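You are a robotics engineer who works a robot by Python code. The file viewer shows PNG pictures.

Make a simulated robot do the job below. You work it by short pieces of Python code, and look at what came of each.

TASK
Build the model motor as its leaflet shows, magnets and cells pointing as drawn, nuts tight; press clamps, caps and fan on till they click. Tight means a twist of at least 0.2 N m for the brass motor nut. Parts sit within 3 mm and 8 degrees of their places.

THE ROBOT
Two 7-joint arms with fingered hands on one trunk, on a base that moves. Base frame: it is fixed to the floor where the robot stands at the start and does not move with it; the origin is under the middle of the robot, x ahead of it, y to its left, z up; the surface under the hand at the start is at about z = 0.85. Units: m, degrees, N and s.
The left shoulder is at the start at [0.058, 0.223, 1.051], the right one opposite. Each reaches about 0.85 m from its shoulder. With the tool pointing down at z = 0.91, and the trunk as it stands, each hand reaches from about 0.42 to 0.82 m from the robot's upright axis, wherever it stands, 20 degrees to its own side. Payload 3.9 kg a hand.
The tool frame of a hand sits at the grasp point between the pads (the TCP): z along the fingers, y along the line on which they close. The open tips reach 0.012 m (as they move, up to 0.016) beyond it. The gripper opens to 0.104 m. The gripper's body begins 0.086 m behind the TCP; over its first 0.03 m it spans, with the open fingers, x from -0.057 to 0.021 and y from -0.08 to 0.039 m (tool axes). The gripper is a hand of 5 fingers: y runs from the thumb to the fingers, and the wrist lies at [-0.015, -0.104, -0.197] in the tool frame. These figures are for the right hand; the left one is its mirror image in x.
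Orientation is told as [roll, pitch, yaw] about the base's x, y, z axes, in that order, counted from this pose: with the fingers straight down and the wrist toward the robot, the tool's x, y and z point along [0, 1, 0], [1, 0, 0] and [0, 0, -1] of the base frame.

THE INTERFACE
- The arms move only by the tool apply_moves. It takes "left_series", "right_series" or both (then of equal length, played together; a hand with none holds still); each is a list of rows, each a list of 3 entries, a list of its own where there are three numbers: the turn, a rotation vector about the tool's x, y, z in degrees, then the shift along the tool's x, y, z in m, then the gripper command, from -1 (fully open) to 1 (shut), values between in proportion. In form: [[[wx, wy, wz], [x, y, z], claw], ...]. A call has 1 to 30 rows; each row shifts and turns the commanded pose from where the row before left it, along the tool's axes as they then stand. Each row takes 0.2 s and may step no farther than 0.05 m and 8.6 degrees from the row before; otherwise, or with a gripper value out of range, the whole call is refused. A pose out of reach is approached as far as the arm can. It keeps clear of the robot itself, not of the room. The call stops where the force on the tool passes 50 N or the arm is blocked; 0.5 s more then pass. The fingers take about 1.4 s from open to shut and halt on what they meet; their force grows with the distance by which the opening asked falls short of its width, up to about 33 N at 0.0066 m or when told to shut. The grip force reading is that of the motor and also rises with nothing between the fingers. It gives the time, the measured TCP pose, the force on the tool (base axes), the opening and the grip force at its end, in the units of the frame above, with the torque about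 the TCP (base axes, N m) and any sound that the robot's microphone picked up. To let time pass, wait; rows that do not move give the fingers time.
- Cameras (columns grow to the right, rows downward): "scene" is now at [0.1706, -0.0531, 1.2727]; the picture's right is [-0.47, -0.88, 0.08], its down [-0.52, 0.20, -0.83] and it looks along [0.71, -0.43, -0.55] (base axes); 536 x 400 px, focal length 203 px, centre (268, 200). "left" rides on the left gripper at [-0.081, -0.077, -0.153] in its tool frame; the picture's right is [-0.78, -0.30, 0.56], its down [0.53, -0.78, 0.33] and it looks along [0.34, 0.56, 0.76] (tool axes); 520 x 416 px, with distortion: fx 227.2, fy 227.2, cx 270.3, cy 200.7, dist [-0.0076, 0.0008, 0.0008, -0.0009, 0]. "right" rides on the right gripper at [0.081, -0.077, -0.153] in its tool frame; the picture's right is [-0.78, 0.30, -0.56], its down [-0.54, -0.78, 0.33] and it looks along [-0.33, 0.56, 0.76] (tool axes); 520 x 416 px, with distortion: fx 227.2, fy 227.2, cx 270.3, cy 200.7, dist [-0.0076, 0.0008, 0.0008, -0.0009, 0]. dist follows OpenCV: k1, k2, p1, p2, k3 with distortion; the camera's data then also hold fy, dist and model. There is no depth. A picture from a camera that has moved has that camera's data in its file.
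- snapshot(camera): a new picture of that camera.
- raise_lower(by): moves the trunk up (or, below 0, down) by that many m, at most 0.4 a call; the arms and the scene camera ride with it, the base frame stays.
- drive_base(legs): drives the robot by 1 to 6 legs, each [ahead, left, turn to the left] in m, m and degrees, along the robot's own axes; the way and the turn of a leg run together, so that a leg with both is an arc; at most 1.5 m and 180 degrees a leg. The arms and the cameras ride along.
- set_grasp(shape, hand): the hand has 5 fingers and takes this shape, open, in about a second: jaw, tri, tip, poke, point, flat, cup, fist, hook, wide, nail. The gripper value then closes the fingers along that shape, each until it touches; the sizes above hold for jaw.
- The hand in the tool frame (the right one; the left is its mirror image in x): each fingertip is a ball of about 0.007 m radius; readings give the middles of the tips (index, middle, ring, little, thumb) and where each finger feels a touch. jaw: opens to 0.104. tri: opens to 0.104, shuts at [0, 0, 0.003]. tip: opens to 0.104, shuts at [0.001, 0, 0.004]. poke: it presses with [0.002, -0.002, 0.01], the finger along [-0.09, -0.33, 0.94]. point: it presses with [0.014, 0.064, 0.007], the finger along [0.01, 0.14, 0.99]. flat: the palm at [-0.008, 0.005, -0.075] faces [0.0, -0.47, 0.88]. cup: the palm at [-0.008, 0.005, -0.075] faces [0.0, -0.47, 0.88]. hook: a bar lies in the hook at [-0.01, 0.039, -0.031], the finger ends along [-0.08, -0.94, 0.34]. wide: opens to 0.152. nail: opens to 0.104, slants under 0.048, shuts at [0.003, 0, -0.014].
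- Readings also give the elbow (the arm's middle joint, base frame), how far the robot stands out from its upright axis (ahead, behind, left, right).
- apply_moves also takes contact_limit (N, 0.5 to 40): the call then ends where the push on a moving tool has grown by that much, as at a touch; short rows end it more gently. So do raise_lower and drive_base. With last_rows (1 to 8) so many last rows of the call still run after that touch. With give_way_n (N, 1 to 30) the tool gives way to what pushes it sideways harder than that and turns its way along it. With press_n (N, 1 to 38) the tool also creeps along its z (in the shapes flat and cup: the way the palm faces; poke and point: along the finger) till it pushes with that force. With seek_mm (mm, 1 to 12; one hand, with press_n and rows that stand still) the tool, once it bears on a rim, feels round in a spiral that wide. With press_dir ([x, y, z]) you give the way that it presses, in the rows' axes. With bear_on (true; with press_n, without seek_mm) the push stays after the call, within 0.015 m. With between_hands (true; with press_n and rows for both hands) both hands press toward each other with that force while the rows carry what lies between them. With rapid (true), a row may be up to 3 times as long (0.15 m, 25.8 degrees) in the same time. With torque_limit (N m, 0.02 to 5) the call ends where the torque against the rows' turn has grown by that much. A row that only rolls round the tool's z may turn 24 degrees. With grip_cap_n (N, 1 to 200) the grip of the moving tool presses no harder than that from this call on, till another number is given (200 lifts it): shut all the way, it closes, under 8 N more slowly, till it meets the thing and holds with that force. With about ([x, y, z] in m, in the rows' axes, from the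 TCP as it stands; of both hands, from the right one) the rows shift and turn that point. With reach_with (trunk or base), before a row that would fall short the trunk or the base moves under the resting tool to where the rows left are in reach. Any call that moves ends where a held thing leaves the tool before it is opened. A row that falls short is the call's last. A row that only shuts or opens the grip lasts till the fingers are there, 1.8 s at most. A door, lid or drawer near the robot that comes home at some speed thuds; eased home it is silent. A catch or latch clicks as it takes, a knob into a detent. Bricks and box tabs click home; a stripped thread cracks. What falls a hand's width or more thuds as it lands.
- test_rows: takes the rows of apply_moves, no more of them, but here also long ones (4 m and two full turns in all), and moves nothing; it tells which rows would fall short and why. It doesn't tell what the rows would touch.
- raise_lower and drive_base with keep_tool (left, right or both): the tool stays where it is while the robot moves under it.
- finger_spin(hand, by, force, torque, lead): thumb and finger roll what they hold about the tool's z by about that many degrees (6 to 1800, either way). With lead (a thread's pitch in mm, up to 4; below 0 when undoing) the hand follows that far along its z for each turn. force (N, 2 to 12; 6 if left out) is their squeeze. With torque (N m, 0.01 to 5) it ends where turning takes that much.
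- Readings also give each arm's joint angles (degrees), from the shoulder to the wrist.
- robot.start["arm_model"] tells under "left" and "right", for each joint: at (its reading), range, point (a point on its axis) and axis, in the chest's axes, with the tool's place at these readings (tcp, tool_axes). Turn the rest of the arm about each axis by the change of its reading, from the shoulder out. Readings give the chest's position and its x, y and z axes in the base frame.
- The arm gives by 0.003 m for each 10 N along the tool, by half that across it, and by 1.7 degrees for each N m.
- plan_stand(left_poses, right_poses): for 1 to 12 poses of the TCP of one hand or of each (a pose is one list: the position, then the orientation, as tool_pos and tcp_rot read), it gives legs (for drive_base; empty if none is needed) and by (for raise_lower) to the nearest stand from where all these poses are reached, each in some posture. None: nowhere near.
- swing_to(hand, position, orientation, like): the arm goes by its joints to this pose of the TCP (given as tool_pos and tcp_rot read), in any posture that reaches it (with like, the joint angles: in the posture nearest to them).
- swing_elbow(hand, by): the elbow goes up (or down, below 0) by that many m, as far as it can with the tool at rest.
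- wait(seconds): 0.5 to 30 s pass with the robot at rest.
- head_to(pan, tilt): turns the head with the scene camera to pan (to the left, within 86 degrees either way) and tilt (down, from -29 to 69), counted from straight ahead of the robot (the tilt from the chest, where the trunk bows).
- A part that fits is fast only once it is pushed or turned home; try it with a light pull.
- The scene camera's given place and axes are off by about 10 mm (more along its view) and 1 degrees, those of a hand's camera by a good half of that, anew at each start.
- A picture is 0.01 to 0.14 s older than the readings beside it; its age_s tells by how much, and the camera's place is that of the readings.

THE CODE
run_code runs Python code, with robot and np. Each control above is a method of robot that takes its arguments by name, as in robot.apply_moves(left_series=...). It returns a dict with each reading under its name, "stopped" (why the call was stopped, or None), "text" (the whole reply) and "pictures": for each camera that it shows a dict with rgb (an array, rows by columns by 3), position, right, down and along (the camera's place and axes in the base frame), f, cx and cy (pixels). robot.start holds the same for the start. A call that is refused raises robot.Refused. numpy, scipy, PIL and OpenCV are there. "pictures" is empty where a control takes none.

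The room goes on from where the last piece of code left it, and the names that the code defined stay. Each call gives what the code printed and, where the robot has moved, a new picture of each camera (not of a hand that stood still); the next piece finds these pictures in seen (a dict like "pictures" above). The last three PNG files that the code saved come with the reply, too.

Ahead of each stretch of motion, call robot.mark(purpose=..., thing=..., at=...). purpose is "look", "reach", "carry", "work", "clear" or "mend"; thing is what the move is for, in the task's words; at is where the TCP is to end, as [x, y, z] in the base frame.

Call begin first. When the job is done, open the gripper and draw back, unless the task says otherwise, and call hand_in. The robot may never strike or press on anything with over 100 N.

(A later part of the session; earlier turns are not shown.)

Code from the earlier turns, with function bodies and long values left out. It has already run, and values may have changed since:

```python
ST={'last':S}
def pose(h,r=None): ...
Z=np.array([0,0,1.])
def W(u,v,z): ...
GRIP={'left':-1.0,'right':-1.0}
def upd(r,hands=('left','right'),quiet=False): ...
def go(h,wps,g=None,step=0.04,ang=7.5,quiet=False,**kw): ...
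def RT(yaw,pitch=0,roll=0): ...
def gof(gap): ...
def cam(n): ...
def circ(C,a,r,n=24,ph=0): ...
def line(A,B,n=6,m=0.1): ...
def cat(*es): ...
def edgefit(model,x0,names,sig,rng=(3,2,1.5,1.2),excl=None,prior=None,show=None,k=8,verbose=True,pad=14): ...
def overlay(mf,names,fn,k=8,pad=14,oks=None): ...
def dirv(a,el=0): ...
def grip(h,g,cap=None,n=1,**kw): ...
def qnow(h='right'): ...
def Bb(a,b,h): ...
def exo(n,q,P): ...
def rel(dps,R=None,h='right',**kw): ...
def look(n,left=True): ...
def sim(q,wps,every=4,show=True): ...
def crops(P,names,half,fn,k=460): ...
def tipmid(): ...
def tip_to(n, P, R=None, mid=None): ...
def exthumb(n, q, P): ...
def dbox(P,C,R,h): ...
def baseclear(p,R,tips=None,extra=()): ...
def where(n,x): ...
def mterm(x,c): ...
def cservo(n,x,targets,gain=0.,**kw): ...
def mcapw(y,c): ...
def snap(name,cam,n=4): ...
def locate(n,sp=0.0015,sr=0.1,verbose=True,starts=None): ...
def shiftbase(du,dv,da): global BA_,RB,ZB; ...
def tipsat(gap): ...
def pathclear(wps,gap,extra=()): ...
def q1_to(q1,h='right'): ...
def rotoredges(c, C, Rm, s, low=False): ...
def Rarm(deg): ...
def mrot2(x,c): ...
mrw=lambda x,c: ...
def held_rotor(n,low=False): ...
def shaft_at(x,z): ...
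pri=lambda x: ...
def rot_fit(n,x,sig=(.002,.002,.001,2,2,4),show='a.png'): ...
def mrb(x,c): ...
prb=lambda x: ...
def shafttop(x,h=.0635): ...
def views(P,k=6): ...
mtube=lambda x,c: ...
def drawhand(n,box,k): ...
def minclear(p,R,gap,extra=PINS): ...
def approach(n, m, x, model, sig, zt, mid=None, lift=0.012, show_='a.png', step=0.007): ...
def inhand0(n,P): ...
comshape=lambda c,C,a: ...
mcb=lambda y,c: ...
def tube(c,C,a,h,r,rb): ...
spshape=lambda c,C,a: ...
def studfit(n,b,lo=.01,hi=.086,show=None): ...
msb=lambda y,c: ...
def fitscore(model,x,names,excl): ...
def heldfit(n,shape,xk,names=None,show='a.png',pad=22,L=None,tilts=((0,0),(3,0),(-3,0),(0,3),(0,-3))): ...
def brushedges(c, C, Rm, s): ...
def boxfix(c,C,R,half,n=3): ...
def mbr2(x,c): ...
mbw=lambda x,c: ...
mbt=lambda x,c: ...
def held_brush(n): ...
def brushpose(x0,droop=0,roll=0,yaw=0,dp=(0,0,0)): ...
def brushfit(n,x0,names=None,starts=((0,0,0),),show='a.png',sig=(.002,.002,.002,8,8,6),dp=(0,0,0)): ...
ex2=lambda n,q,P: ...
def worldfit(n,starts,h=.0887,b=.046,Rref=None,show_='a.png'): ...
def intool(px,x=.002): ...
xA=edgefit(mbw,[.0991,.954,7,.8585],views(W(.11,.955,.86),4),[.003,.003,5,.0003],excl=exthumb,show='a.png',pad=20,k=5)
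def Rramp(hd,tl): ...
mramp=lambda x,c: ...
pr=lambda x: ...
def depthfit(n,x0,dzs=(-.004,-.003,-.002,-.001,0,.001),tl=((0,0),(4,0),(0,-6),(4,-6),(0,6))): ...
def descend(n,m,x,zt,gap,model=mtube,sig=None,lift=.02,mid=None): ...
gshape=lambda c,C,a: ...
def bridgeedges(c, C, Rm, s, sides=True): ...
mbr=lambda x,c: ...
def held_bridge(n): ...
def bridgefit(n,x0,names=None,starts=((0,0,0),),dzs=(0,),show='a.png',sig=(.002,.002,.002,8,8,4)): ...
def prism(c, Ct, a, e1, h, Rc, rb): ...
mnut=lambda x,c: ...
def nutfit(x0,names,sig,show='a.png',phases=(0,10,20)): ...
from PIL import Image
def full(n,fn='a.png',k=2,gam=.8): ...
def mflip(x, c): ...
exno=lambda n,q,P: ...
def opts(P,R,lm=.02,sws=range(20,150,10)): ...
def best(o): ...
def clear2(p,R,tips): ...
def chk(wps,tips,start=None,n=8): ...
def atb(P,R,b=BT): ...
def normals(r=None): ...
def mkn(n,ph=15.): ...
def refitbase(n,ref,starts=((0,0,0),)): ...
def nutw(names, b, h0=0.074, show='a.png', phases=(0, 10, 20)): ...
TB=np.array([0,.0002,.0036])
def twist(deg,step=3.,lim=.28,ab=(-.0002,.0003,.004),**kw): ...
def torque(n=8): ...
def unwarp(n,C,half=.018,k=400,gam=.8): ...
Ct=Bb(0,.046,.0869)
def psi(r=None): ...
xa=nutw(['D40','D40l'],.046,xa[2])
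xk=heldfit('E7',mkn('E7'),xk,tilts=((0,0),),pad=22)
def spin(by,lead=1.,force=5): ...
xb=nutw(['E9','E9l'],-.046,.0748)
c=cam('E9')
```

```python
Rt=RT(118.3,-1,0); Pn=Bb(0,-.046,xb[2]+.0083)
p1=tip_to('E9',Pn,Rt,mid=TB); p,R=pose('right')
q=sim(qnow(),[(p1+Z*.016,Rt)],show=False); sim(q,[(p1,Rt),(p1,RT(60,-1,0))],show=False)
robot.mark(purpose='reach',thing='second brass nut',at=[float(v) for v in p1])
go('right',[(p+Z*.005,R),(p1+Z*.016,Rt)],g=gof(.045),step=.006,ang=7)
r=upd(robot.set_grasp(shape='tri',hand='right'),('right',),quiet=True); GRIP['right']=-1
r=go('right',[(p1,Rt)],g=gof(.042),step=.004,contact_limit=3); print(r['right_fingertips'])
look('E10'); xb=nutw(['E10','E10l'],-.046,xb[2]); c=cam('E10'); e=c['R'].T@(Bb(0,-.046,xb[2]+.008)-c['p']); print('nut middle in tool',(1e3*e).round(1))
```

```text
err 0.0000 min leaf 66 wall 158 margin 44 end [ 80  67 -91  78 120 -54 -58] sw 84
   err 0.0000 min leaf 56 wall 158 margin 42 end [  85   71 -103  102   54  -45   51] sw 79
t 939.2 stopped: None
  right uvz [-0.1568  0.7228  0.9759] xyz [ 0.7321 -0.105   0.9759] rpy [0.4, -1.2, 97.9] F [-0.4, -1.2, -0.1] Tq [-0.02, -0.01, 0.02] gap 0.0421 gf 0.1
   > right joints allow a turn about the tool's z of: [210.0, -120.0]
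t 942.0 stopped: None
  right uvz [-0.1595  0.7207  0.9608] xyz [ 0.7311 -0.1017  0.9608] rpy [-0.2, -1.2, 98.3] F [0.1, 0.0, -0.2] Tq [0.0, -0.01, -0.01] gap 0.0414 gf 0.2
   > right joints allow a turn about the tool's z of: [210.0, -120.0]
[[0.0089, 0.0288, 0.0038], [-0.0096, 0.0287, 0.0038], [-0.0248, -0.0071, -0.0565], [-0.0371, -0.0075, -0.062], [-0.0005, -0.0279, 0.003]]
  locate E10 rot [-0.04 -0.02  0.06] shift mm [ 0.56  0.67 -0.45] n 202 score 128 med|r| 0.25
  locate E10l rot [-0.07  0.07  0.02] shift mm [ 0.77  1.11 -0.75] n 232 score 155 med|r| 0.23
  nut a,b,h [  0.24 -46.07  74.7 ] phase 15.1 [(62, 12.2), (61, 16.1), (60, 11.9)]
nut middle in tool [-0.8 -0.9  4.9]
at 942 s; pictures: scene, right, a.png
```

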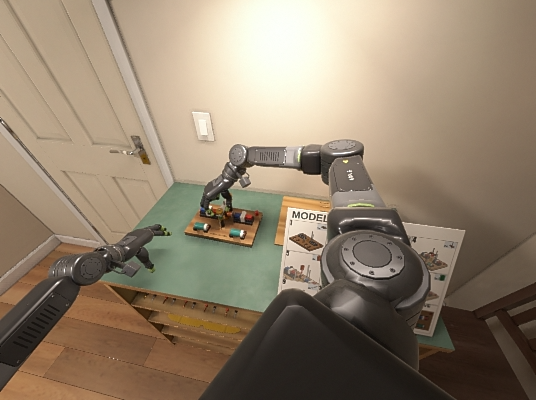

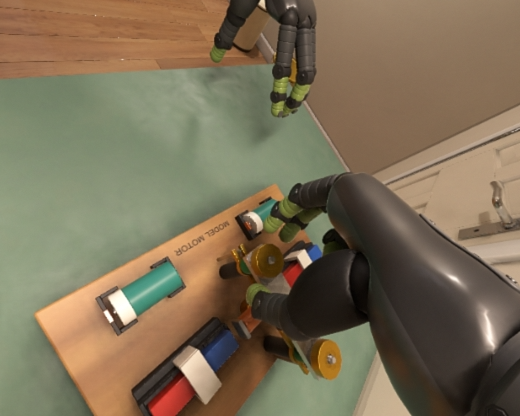

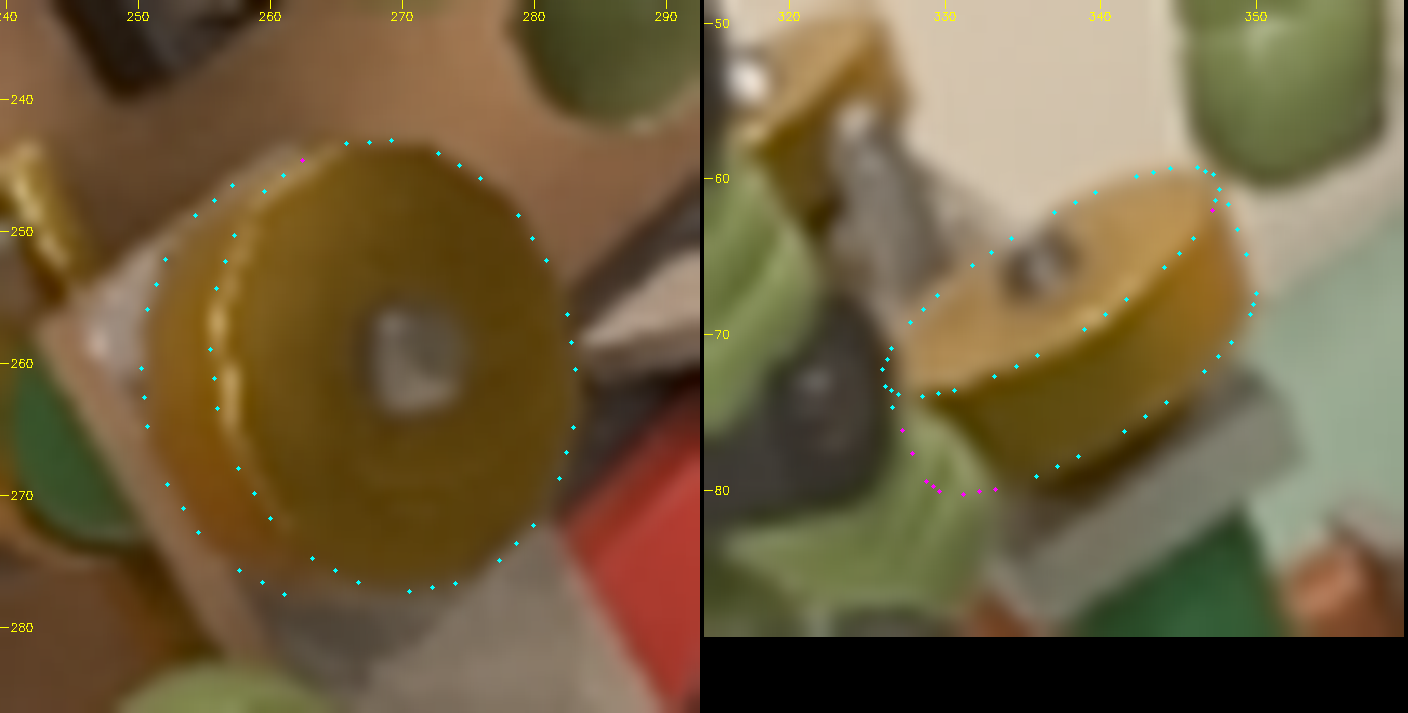

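```python
R=pose('right')[1]
robot.mark(purpose='work',thing='second brass nut',at=[float(v) for v in pose('right')[0]])
rel(R@np.array([-.0008,-.001,.0008]),g=gof(.032),step=.002)
r=grip('right',1,cap=24,n=3); snap('E11','right'); locate('E11',verbose=False); Cf=Bb(0,-.046,.0869); ims=[unwarp('E11',Cf)]; print('lead %.1f'%psi())
for i in range(5):
    tq=ST['last']['right_wrist_torque'][2]
    if np.linalg.norm(ST['last']['right_ft_force'])>8: break
    r=twist(6,step=3,lim=max(.06,.32-tq),ab=(0,0,.004)); n='E%d'%(12+i); snap(n,'right'); locate(n,verbose=False); ims.append(unwarp(n,Cf)); print('  lead %.1f'%psi())
    if r['stopped'] or r['right_wrist_torque'][2]>.27 or r['right_wrist_torque'][2]<tq-.08: break
while len(ims)<6: ims.append(ims[0]*0)
Image.fromarray(np.vstack([np.hstack(ims[:3]),np.hstack(ims[3:])])).save('a.png')
```

```text
t 943.0 stopped: None
  right uvz [-0.1588  0.7225  0.9608] xyz [ 0.7325 -0.103   0.9608] rpy [-0.2, -1.2, 98.3] F [-0.1, 0.3, 0.3] Tq [-0.02, 0.0, -0.03] gap 0.0312 gf 0.1
   > right joints allow a turn about the tool's z of: [210.0, -110.0]
t 944.6 stopped: None
  right uvz [-0.1585  0.723   0.9605] xyz [ 0.7329 -0.1035  0.9605] rpy [-0.2, -1.2, 98.3] F [-0.3, 1.0, 0.1] Tq [0.02, 0.03, -0.03] gap 0.0187 gf 18.0
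   > left_mean force: [0.21, 0.01, 0.2]
   > right_mean force: [0.0, -0.01, 0.13]
   > right_touch: [[0.007, 0.0123, 0.0041], [-0.005, 0.0119, 0.0027], -, -, [0.0004, -0.0122, 0.0034]]
   > right joints allow a turn about the tool's z of: [210.0, -110.0]
  tips [[0.0091, 0.0157, 0.0039], [-0.0077, 0.0155, 0.0021], [-0.0257, -0.0068, -0.0607], [-0.0359, -0.0078, -0.0669], [-0.0007, -0.0171, 0.0027]]
lead -2.5
t 945.5 stopped: None
  right uvz [-0.1583  0.7224  0.9606] xyz [ 0.7323 -0.1035  0.9606] rpy [-0.5, -1.0, 92.4] F [0.4, -0.2, -0.1] Tq [0.02, 0.0, 0.04] gap 0.0176 gf 20.3
   > right_touch: [[0.0077, 0.0111, 0.0035], [-0.0071, 0.0111, 0.0029], -, -, [-0.0006, -0.0127, 0.003]]
   > right joints allow a turn about the tool's z of: [200.0, -120.0]
  tips [0.0095, 0.016, 0.0036] [-0.0084, 0.0147, 0.003] [-0.0018, -0.0168, 0.0029] []
  lead -4.2
t 946.4 stopped: None
  right uvz [-0.1583  0.7225  0.9605] xyz [ 0.7324 -0.1035  0.9605] rpy [0.0, -0.9, 86.4] F [-0.4, -1.7, 0.7] Tq [-0.01, -0.01, 0.12] gap 0.0165 gf 23.4
   > right_touch: [[0.0084, 0.0116, 0.003], [-0.0068, 0.0113, 0.003], -, -, [-0.0017, -0.0122, 0.0017]]
   > right joints allow a turn about the tool's z of: [200.0, -130.0]
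  tips [0.0099, 0.0145, 0.0032] [-0.0084, 0.0147, 0.003] [-0.0028, -0.016, 0.0011] []
  lead -6.6
t 947.2 stopped: None
  right uvz [-0.1567  0.7218  0.9608] xyz [ 0.7312 -0.1047  0.9608] rpy [-0.1, -1.0, 80.5] F [1.2, -1.4, 0.3] Tq [0.01, -0.01, 0.14] gap 0.0163 gf 24.0
   > right_touch: [[0.008, 0.0118, 0.004], [-0.0069, 0.012, 0.0025], -, -, [0.0003, -0.0117, 0.0031]]
   > right joints allow a turn about the tool's z of: [190.0, -130.0]
  tips [0.0092, 0.0162, 0.0041] [-0.0084, 0.0147, 0.003] [-0.0008, -0.0169, 0.0028] []
  lead -2.1
t 948.1 stopped: None
  right uvz [-0.1566  0.7218  0.9609] xyz [ 0.7311 -0.1048  0.9609] rpy [-0.2, -1.5, 74.3] F [1.9, -1.9, 0.0] Tq [0.02, 0.01, 0.15] gap 0.0161 gf 24.0
   > right_touch: [[0.0081, 0.0123, 0.0036], [-0.0069, 0.0101, 0.0031], -, -, [-0.0001, -0.0113, 0.0027]]
   > right joints allow a turn about the tool's z of: [190.0, -140.0]
  tips [0.0092, 0.0162, 0.0041] [-0.0092, 0.0139, 0.003] [-0.0008, -0.0169, 0.0028] []
  lead -1.4
t 948.9 stopped: None
  right uvz [-0.1566  0.7219  0.9608] xyz [ 0.7312 -0.1048  0.9608] rpy [-0.1, -1.3, 68.6] F [1.7, -2.6, -0.1] Tq [-0.02, -0.01, 0.21] gap 0.0161 gf 23.8
   > right_touch: [[0.0081, 0.0118, 0.0047], [-0.0067, 0.0103, 0.0033], -, -, [-0.0002, -0.0115, 0.0027]]
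   > right joints allow a turn about the tool's z of: [180.0, -150.0]
  tips [0.0087, 0.015, 0.0046] [-0.0092, 0.0139, 0.003] [-0.0008, -0.0169, 0.0028] []
  lead -1.0
at 949 s; pictures: scene, right, a.png
```

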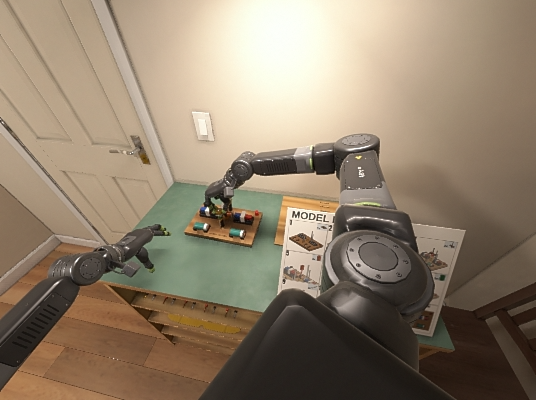

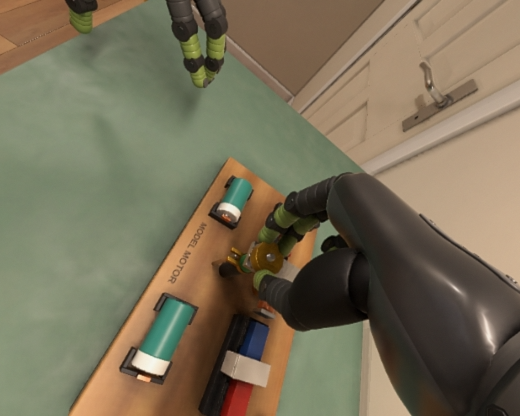

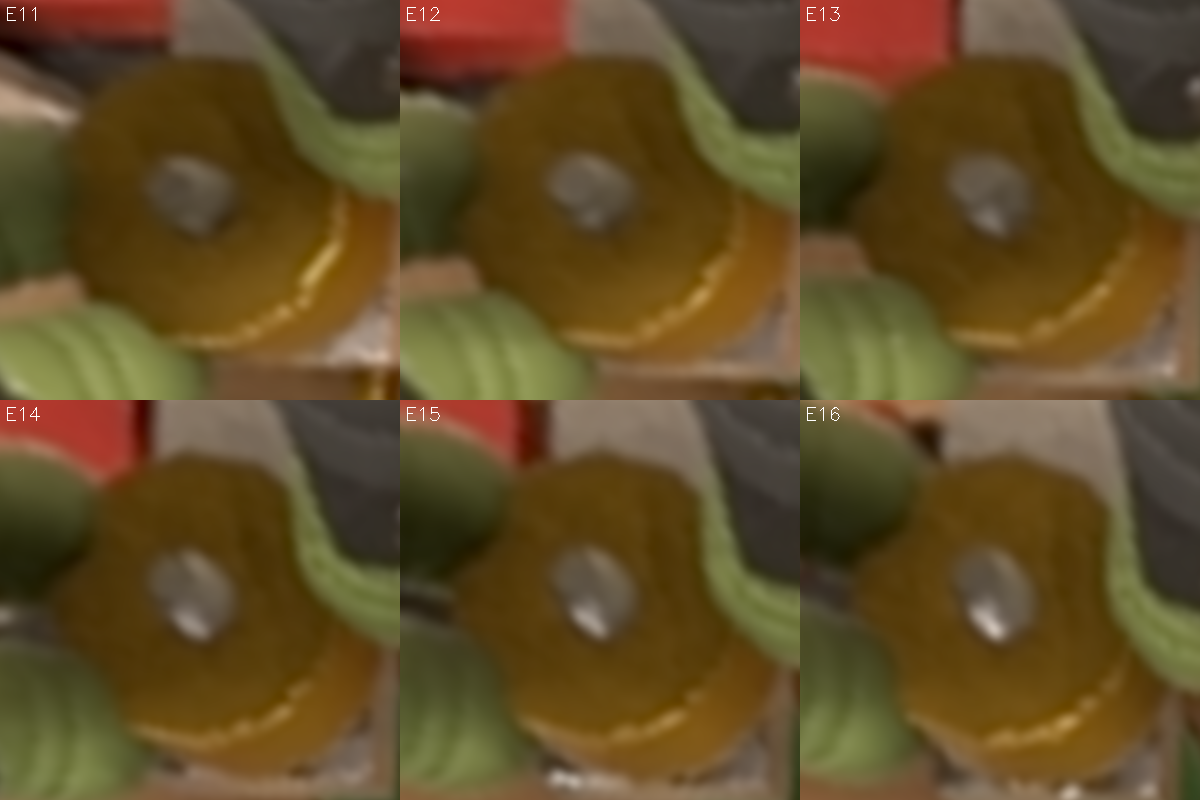

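```python
ims=[unwarp('E16',Cf)]
for i in range(4):
    tq=ST['last']['right_wrist_torque'][2]
    if np.linalg.norm(ST['last']['right_ft_force'])>8: break
    r=twist(5,step=2.5,lim=max(.07,.34-tq),ab=(0,0,.004)); n='E%d'%(17+i); snap(n,'right'); locate(n,verbose=False); ims.append(unwarp(n,Cf)); print('  lead %.1f'%psi())
    if r['stopped'] or r['right_wrist_torque'][2]>.285 or r['right_wrist_torque'][2]<tq-.08: break
while len(ims)<6: ims.append(ims[0]*0)
Image.fromarray(np.vstack([np.hstack(ims[:3]),np.hstack(ims[3:])])).save('a.png')
```

```text
t 949.6 stopped: None
  right uvz [-0.1566  0.722   0.9609] xyz [ 0.7313 -0.1049  0.9609] rpy [-0.2, -1.4, 63.7] F [1.2, -3.3, 0.2] Tq [-0.04, 0.02, 0.24] gap 0.0161 gf 23.8
   > right_touch: [[0.0074, 0.0114, 0.0039], [-0.0076, 0.0106, 0.0038], -, -, [-0.0001, -0.0119, 0.003]]
   > right joints allow a turn about the tool's z of: [170.0, -150.0]
  tips [0.0087, 0.015, 0.0046] [-0.0092, 0.0139, 0.003] [-0.0008, -0.0169, 0.0028] []
  lead -1.0
t 950.6 stopped: None
  right uvz [-0.1564  0.7223  0.9609] xyz [ 0.7315 -0.1052  0.9609] rpy [-0.4, -1.3, 58.5] F [1.7, -4.1, -0.5] Tq [0.04, 0.01, 0.2] gap 0.016 gf 23.3
   > right_touch: [[0.0086, 0.0121, 0.005], [-0.0069, 0.0098, 0.0025], -, -, [0.0012, -0.0121, 0.0032]]
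   > right joints allow a turn about the tool's z of: [170.0, -160.0]
  tips [0.0088, 0.0162, 0.0043] [-0.0092, 0.0139, 0.003] [-0.0008, -0.0169, 0.0028] []
  lead -1.1
t 951.4 stopped: None
  right uvz [-0.1578  0.7253  0.9595] xyz [ 0.7348 -0.1049  0.9595] rpy [-0.4, -1.2, 53.4] F [1.2, -3.0, 0.5] Tq [0.0, -0.03, 0.2] gap 0.016 gf 24.3
   > right_touch: [[0.0086, 0.0113, 0.0038], [-0.0078, 0.0104, 0.0033], -, -, [0.0013, -0.012, 0.0028]]
   > right joints allow a turn about the tool's z of: [160.0, -160.0]
  tips [0.0099, 0.0148, 0.0048] [-0.0092, 0.0139, 0.003] [-0.0008, -0.0169, 0.0028] []
  lead -2.1
t 952.2 stopped: None
  right uvz [-0.1576  0.7251  0.9595] xyz [ 0.7346 -0.105   0.9595] rpy [-0.1, -0.9, 48.6] F [2.2, -2.4, -0.1] Tq [0.01, -0.02, 0.24] gap 0.016 gf 24.1
   > right_touch: [[0.0086, 0.0103, 0.0045], [-0.0074, 0.0098, 0.0031], -, -, [0.0016, -0.0131, 0.0026]]
   > right joints allow a turn about the tool's z of: [160.0, -170.0]
  tips [0.0099, 0.0148, 0.0048] [-0.0092, 0.0139, 0.003] [-0.0008, -0.0169, 0.0028] []
  lead -2.1
at 952 s; pictures: scene, right, a.png
```

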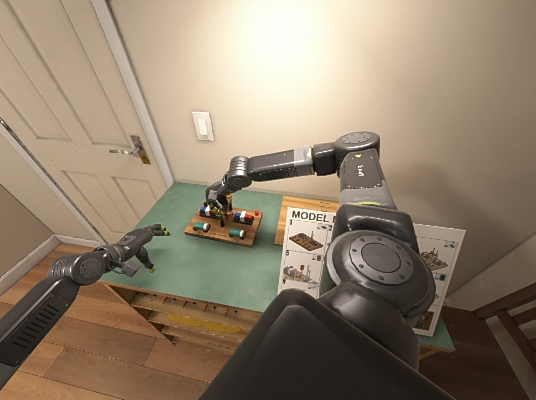

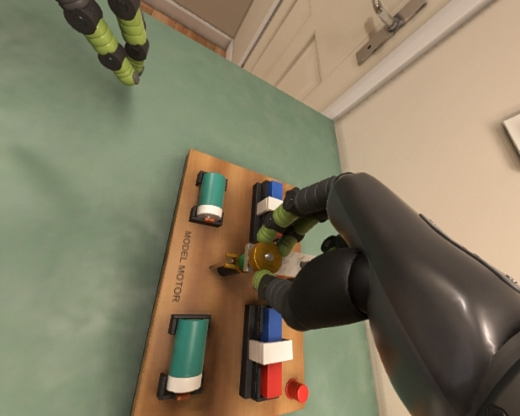

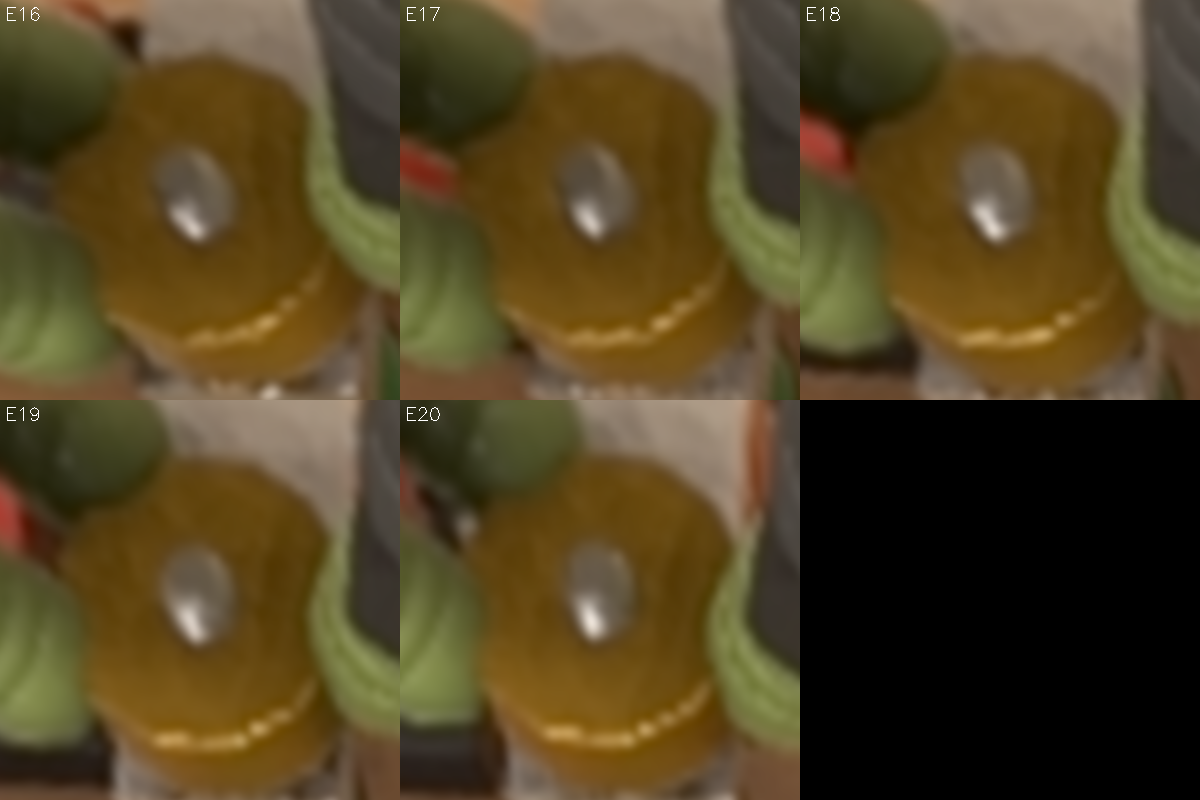

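```python
ims=[unwarp('E20',Cf)]
for i in range(4):
    tq=ST['last']['right_wrist_torque'][2]
    if np.linalg.norm(ST['last']['right_ft_force'])>8: break
    r=twist(6,step=3,lim=max(.07,.35-tq),ab=(0,0,.004)); n='E%d'%(21+i); snap(n,'right'); locate(n,verbose=False); ims.append(unwarp(n,Cf)); print('  lead %.1f'%psi())
    tz=max(t[2] for t in r['right_touch'] if t is not None)
    if r['stopped'] or r['right_wrist_torque'][2]>.295 or r['right_wrist_torque'][2]<tq-.08 or tz>.0065: break
while len(ims)<6: ims.append(ims[0]*0)
Image.fromarray(np.vstack([np.hstack(ims[:3]),np.hstack(ims[3:])])).save('a.png')
```

```text
t 953.1 stopped: None
  right uvz [-0.1574  0.7254  0.9595] xyz [ 0.7348 -0.1053  0.9595] rpy [-0.5, -1.3, 42.4] F [2.6, -4.0, 0.4] Tq [0.0, 0.02, 0.27] gap 0.0155 gf 23.8
   > right_touch: [[0.007, 0.0121, 0.0046], [-0.0065, 0.0105, 0.0032], -, -, [0.0008, -0.0129, 0.0027]]
   > right joints allow a turn about the tool's z of: [150.0, -170.0]
  tips [0.008, 0.0145, 0.0043] [-0.007, 0.0135, 0.0035] [-0.0008, -0.0169, 0.0028] []
  lead -2.4
t 953.7 stopped: None
  right uvz [-0.1573  0.7246  0.9604] xyz [ 0.734  -0.1051  0.9604] rpy [-0.3, -1.2, 36.8] F [2.9, -4.4, 1.4] Tq [0.0, -0.01, 0.27] gap 0.0157 gf 24.5
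   > right_touch: [[0.0071, 0.012, 0.0039], [-0.007, 0.0108, 0.0031], -, -, [0.0009, -0.0132, 0.0028]]
   > right joints allow a turn about the tool's z of: [150.0, -180.0]
  tips [0.0091, 0.017, 0.004] [-0.007, 0.0135, 0.0035] [-0.0001, -0.0168, 0.0027] []
  lead -2.1
t 954.5 stopped: None
  right uvz [-0.1573  0.7246  0.9603] xyz [ 0.734  -0.1051  0.9603] rpy [-0.4, -1.1, 30.7] F [1.3, -3.7, 0.7] Tq [-0.02, -0.02, 0.33] gap 0.0163 gf 24.1
   > right_touch: [[0.007, 0.0115, 0.0038], [-0.0069, 0.0096, 0.0027], -, -, [0.0009, -0.0134, 0.0017]]
   > right joints allow a turn about the tool's z of: [140.0, -190.0]
  tips [0.0072, 0.0148, 0.0042] [-0.007, 0.0135, 0.0035] [-0.0012, -0.0168, 0.0024] []
  lead -2.4
at 955 s; pictures: scene, right, a.png
```

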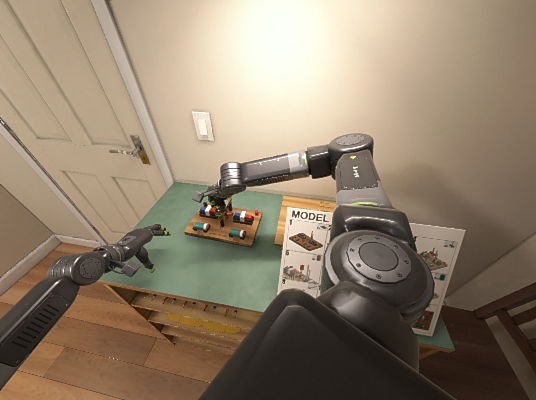

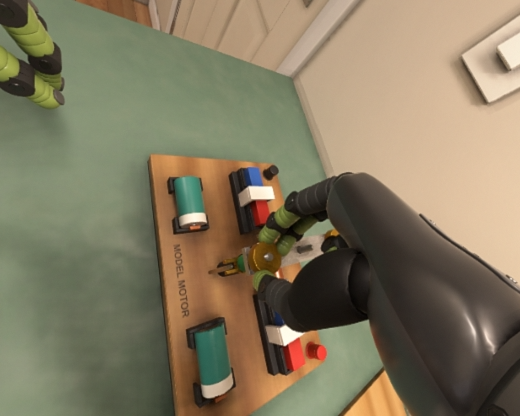

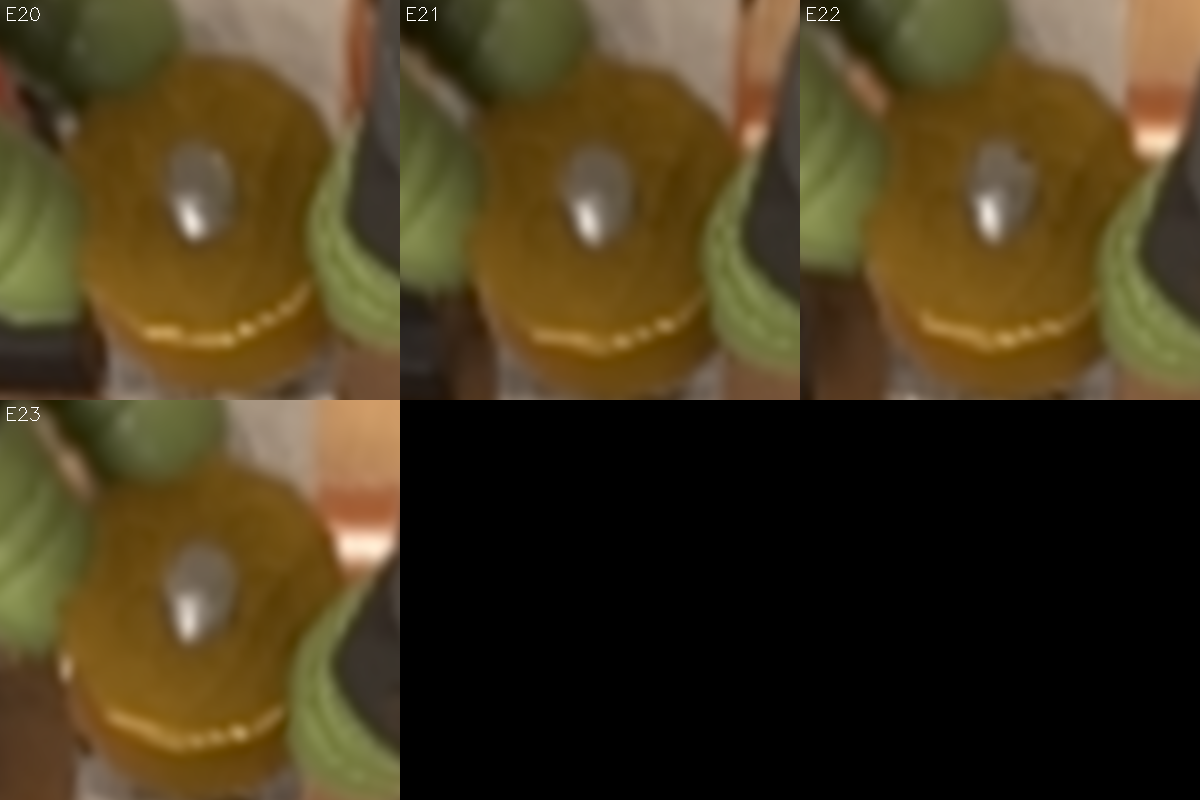

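```python
p,R=pose('right')
robot.mark(purpose='clear',thing='second brass nut',at=[float(v) for v in p+Z*.04])
r=grip('right',gof(.033),cap=3.5)
r=go('right',[(p+Z*.012,R),(p+Z*.040,R)],step=.012); 
look('E25'); full('E25','b.png'); xb=nutw(['E25','E25l'],-.046,xb[2],show=None); xa=nutw(['E25','E25l'],.046,xa[2],show=None)
Pfan=W(.226,.763,.868); nv=views(Pfan,40); print(nv)
crops(Pfan,nv[:6],.04,'a.png',k=500)
Image.fromarray(np.hstack([unwarp('E23',Cf),unwarp('E25',Cf),unwarp('D38',Ct),unwarp('D40',Ct)])).save('c.png')
```

```text
t 956.5 stopped: None
  right uvz [-0.1569  0.7231  0.9611] xyz [ 0.7324 -0.105   0.9611] rpy [-0.3, -1.2, 30.6] F [0.6, -0.3, -0.6] Tq [0.02, -0.01, -0.01] gap 0.0347 gf 0.0
   > left_mean force: [-0.06, 0.0, -0.14]
   > right_mean force: [0.51, -0.87, -0.35]
   > right joints allow a turn about the tool's z of: [140.0, -190.0]
  tips [[0.0084, 0.023, 0.0034], [-0.0082, 0.0229, 0.0029], [-0.0243, -0.0067, -0.0563], [-0.0366, -0.0072, -0.0627], [0.0002, -0.0252, 0.003]]
t 958.0 stopped: None
  right uvz [-0.1584  0.7249  0.9996] xyz [ 0.7347 -0.1042  0.9996] rpy [-0.4, -1.0, 30.0] F [0.1, -0.2, -0.1] Tq [0.03, 0.0, 0.02] gap 0.0347 gf 0.0
   > right joints allow a turn about the tool's z of: [140.0, -190.0]
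  locate E25 rot [0.   0.02 0.14] shift mm [-1.18  0.13 -1.21] n 223 score 155 med|r| 0.23
  locate E25l rot [-0.06  0.07  0.04] shift mm [ 0.81  1.03 -0.68] n 225 score 150 med|r| 0.23
  nut a,b,h [ -0.04 -46.06  74.49] phase 23.7 [(76, 23.5), (76, 23.6), (72, 19.8)]
  nut a,b,h [ 0.26 45.61 74.72] phase 6.8 [(72, 6.3), (72, 12.6), (72, 9.9)]
['T2', 'T3', 'G14', 'T1', 'V2', 'V3', 'G13', 'V1', 'G12', 'P3', 'G11', 'B0', 'Z6', 'P2', 'P1', 'K7', 'K8', 'K9', 'H1', 's_right']
at 958 s; pictures: scene, right, b.png, a.png, c.png
```

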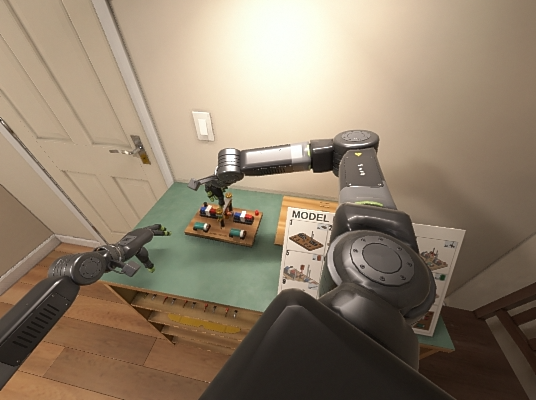

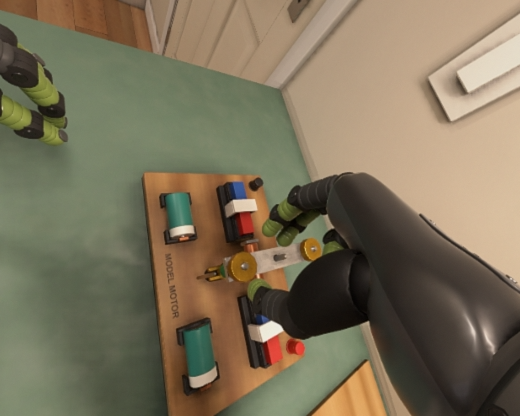

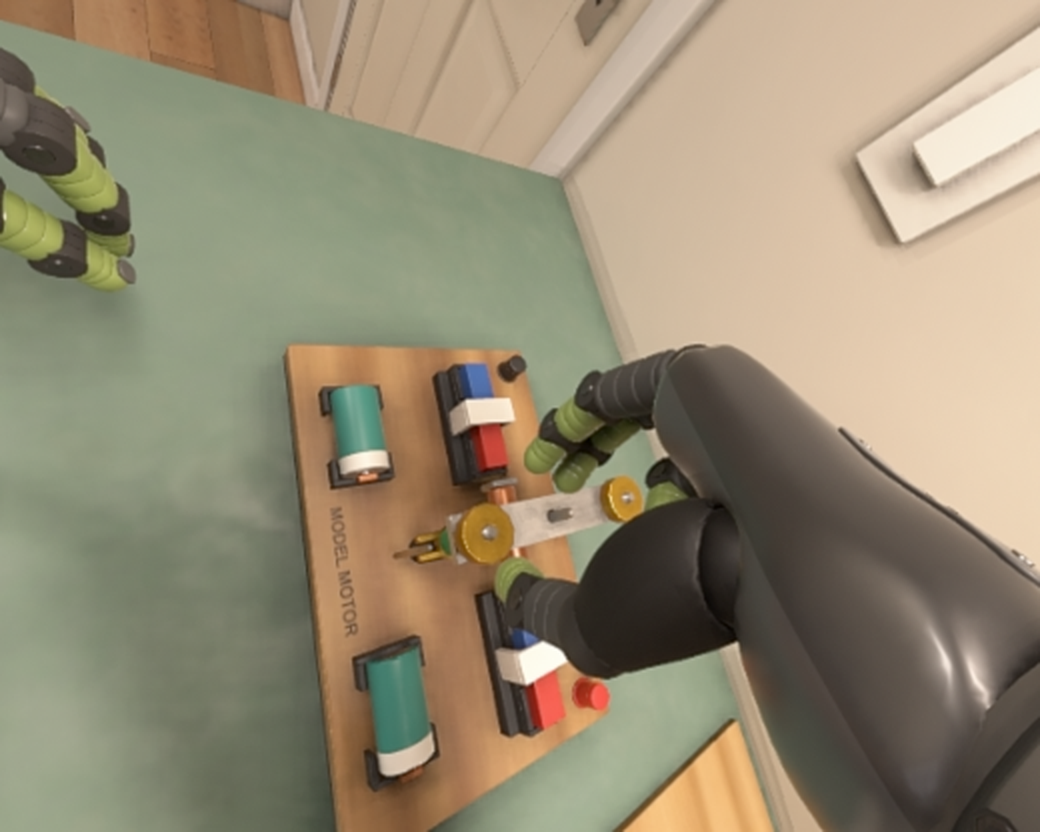

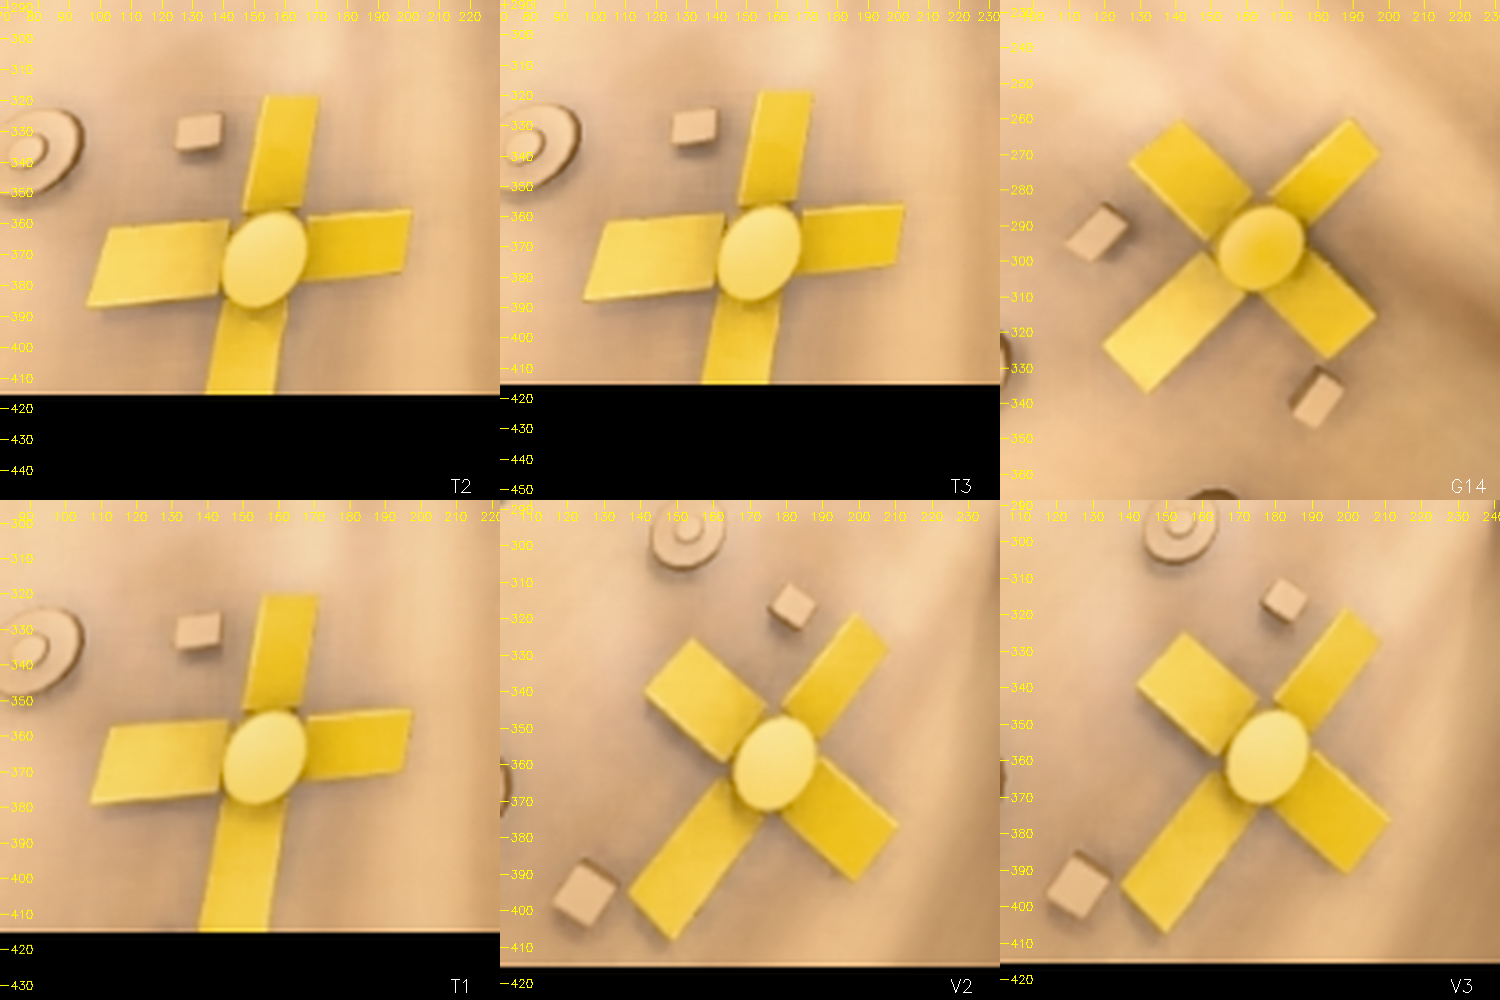

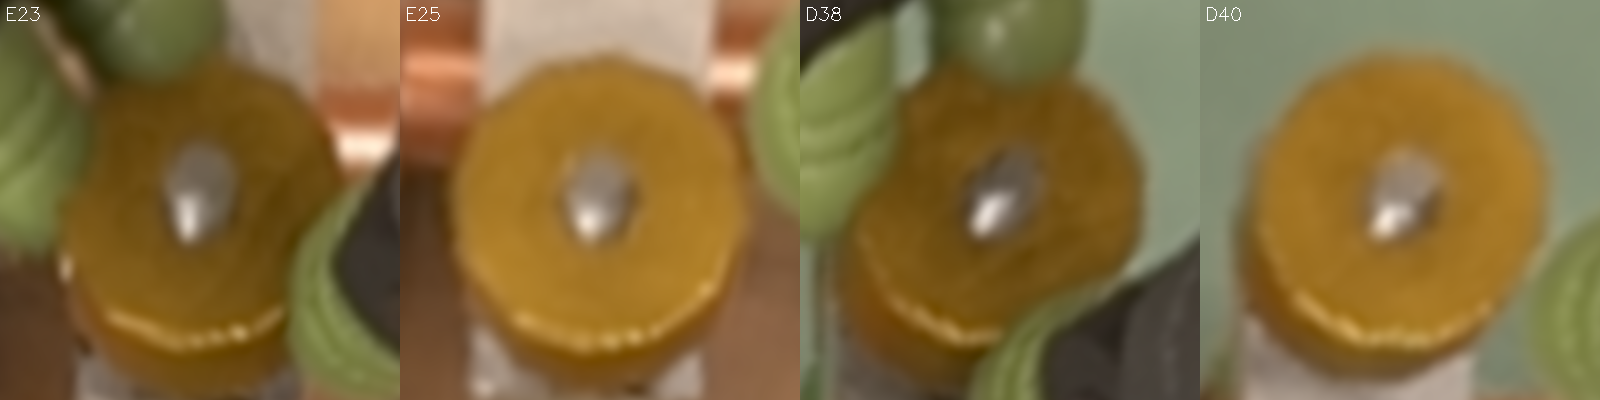

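```python
def fanshape(c,Ct,a,e1,g):
    # Ct middle of the hub's top; g: hub r, hub h, blade r in, r out, half width, pitch deg, blade depth under the top
    r,hh,ri,ro,w,pt,dz=g; e2=np.cross(a,e1); o=c['position']; es=[]
    P,Tn=circ(Ct,a,r,20); es.append((P,Tn,np.full(len(P),True)))
    for k in range(4):
        d=np.cos(k*np.pi/2)*e1+np.sin(k*np.pi/2)*e2; t=np.cross(a,d); s=t*np.cos(np.radians(pt))+a*np.sin(np.radians(pt)); B=Ct-a*dz
        for sg in (1,-1):
            P,Tn=line(B+d*(ri+.004)+sg*s*w,B+d*(ro-.001)+sg*s*w,7); es.append((P,Tn,np.full(7,True)))
        P,Tn=line(B+d*ro-s*w*.75,B+d*ro+s*w*.75,5); es.append((P,Tn,np.full(5,True)))
    return cat(*es)
mfan=lambda x,c: fanshape(c,W(x[0],x[1],x[2]),Z,dirv(x[3]),x[4:11])
NV=['T1','T3','G14','G13','V1','V3','G12','G11']; res=[]
for pt in (-20,20):
  for zt in (.870,.875):
    x0=[.226,.763,zt,-3,.007,.012,.007,.027,.006,pt,.005]; sg=[.002,.002,.004,4,.001,.001,.0001,.002,.001,10,.004]
    x=edgefit(mfan,x0,NV,sg,excl=exo,verbose=False,rng=(4,3,2,1.5)); res.append((fitscore(mfan,x,NV,exo),x)); print(round(res[-1][0]),x)
xF=edgefit(mfan,max(res,key=lambda t:t[0])[1],NV,sg,excl=exo,rng=(1.5,1.2))
overlay(lambda c:mfan(xF,c),['T1','G14','V1'],'a.png',4,8)
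crops(Pfan,['B0','Z6','P3','P2','K7','K9'],.04,'b.png',k=500)
```

```text
422 [ 0.2248  0.7646  0.875  -4.8387  0.0068  0.012   0.007   0.0263  0.006  25.71    0.0089]
423 [ 0.2248  0.7646  0.8751 -4.823   0.0068  0.012   0.007   0.0263  0.0059 25.4426  0.009 ]
421 [ 0.2248  0.7646  0.8749 -4.8292  0.0068  0.012   0.007   0.0263  0.006  26.4598  0.0088]
423 [ 0.2248  0.7646  0.875  -4.8263  0.0068  0.012   0.007   0.0263  0.006  26.1396  0.0089]
fit [ 0.2248  0.7646  0.8753 -4.8037  0.0067  0.012   0.007   0.0263  0.006  26.6178  0.0092] +- [0.     0.     0.0003 0.091  0.     0.002  0.0002 0.0001 0.0001 1.4037 0.0003] n [74, 76, 94, 95, 96, 94, 54, 64]
at 958 s; pictures: a.png, b.png
```

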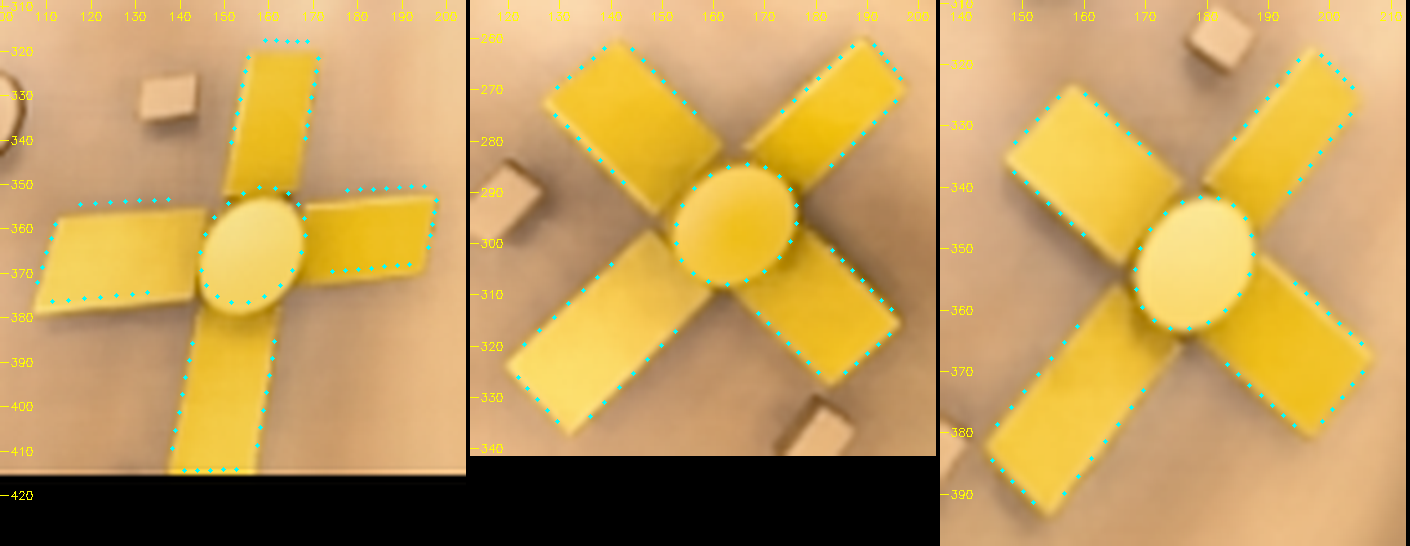

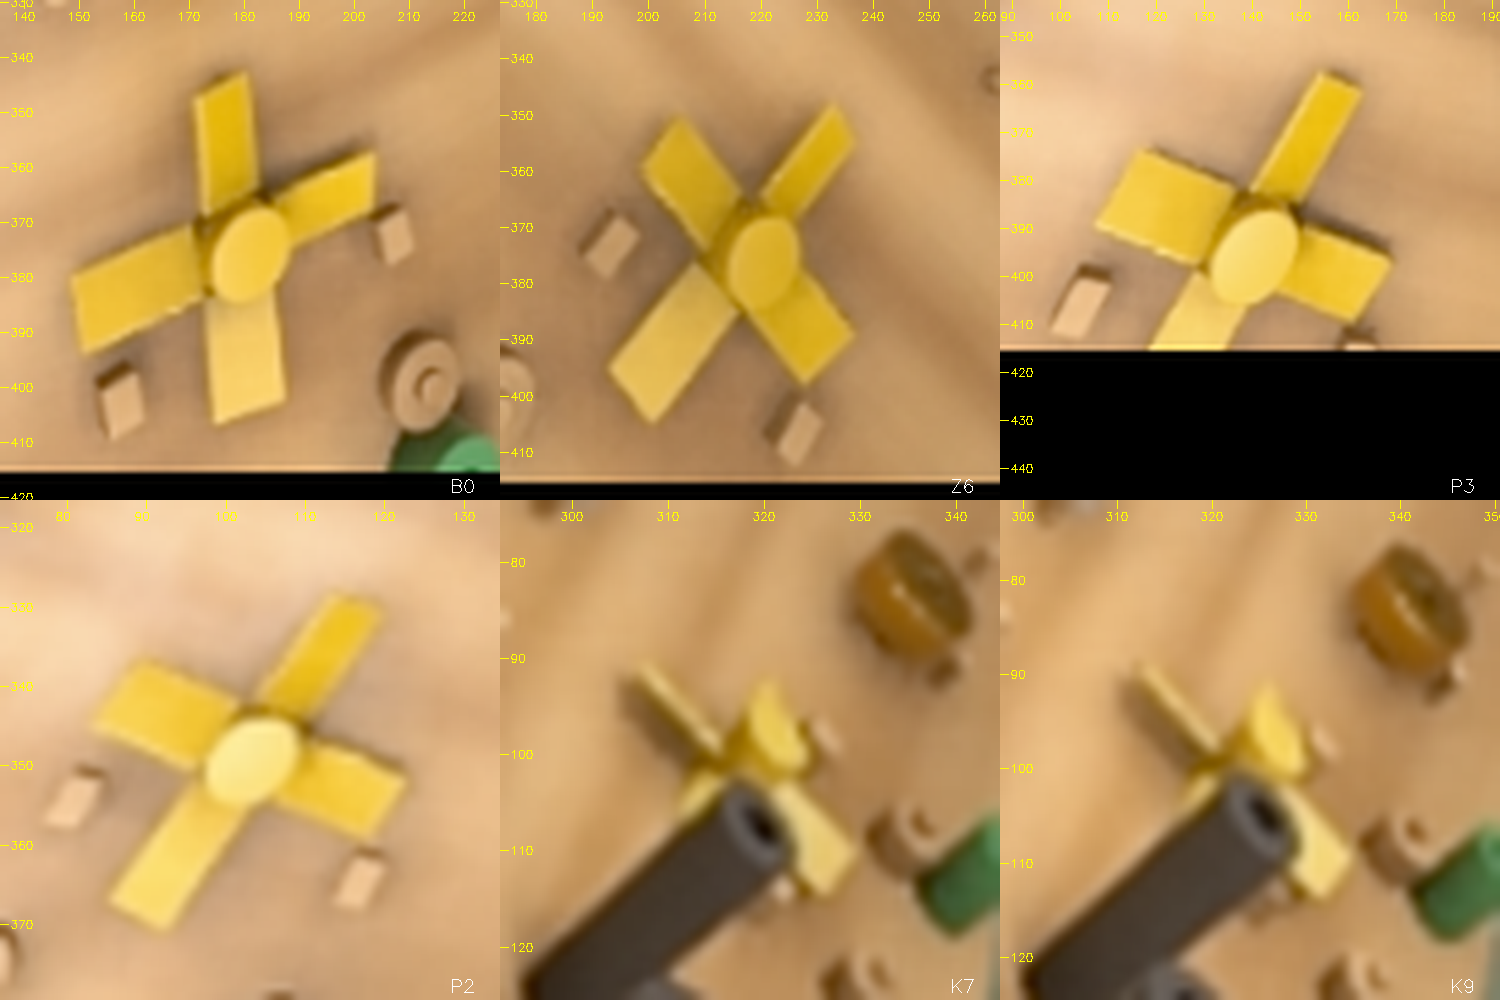

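```python
def ringpts(c,C,hw,ang,h):
    e1=dirv(ang); e2=dirv(ang+90); o=c['position']; cs=[C+hw*(s*e1+t*e2) for s,t in ((1,1),(-1,1),(-1,-1),(1,-1))]; es=[]
    for k in range(4):
        A,B_=cs[k],cs[(k+1)%4]; m=(A+B_)/2; P,Tn=line(A+(B_-A)*.2,B_-(B_-A)*.2,4); es.append((P,Tn,np.full(4,True))); es.append((P-Z*h,Tn,np.full(4,(o-m)@(m-C)/hw>.05)))
    return cat(*es)
NV=['T3','G14','G13','V1','V3','G12','B0','Z6','P3','P2']
def mall(x,c):
    i=[k for k,n in enumerate(NV) if cam(n) is c][0]; d=c['right']*x[16+2*i]+c['down']*x[17+2*i]
    A=fanshape(c,W(x[0],x[1],x[2])+d,Z,dirv(x[3]),x[4:11]); B_=ringpts(c,W(x[11],x[12],x[13])+d,x[14],0,x[15]); return cat(A,B_)
x0=np.r_[xF,.2045,.7505,.863,.0028,.004,np.zeros(2*len(NV))]; sg=np.r_[[.002,.002,.004,4,.001,.001,.0001,.002,.001,10,.004],[.002,.002,.004,.001,.002],np.full(2*len(NV),.0007)]
xA=edgefit(mall,x0,NV,sg,excl=exo,rng=(3,2,1.5,1.2),verbose=False); print(xA[:16].round(4))
overlay(lambda c:mall(xA,c),['B0','Z6','P3'],'a.png',7,6)
overlay(lambda c:cat(mfan(xA[:11],c),ringpts(c,W(*xA[11:14]),xA[14],0,xA[15])),['K7'],'b.png',18,8)
```

```text
Traceback (most recent call last):
  File "code393", line 11, in <module>
    xA=edgefit(mall,x0,NV,sg,excl=exo,rng=(3,2,1.5,1.2),verbose=False); print(xA[:16].round(4))
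  File "code36", line 44, in edgefit
    c=cam(n); P,Tn,vis=model(x,c); q=proj(c,P); d=proj(c,P+1e-4*Tn)-q; d/=np.linalg.norm(d,axis=1)[:,None]+1e-12; nr=np.c_[-d[:,1],d[:,0]]
                       ~~~~~^^^^^
  File "code393", line 8, in mall
    i=[k for k,n in enumerate(NV) if cam(n) is c][0]; d=c['right']*x[16+2*i]+c['down']*x[17+2*i]
      ~~~~~~~~~~~~~~~~~~~~~~~~~~~~~~~~~~~~~~~~~~~^^^
IndexError: list index out of range
at 958 s; pictures: none, as the robot has not moved
```

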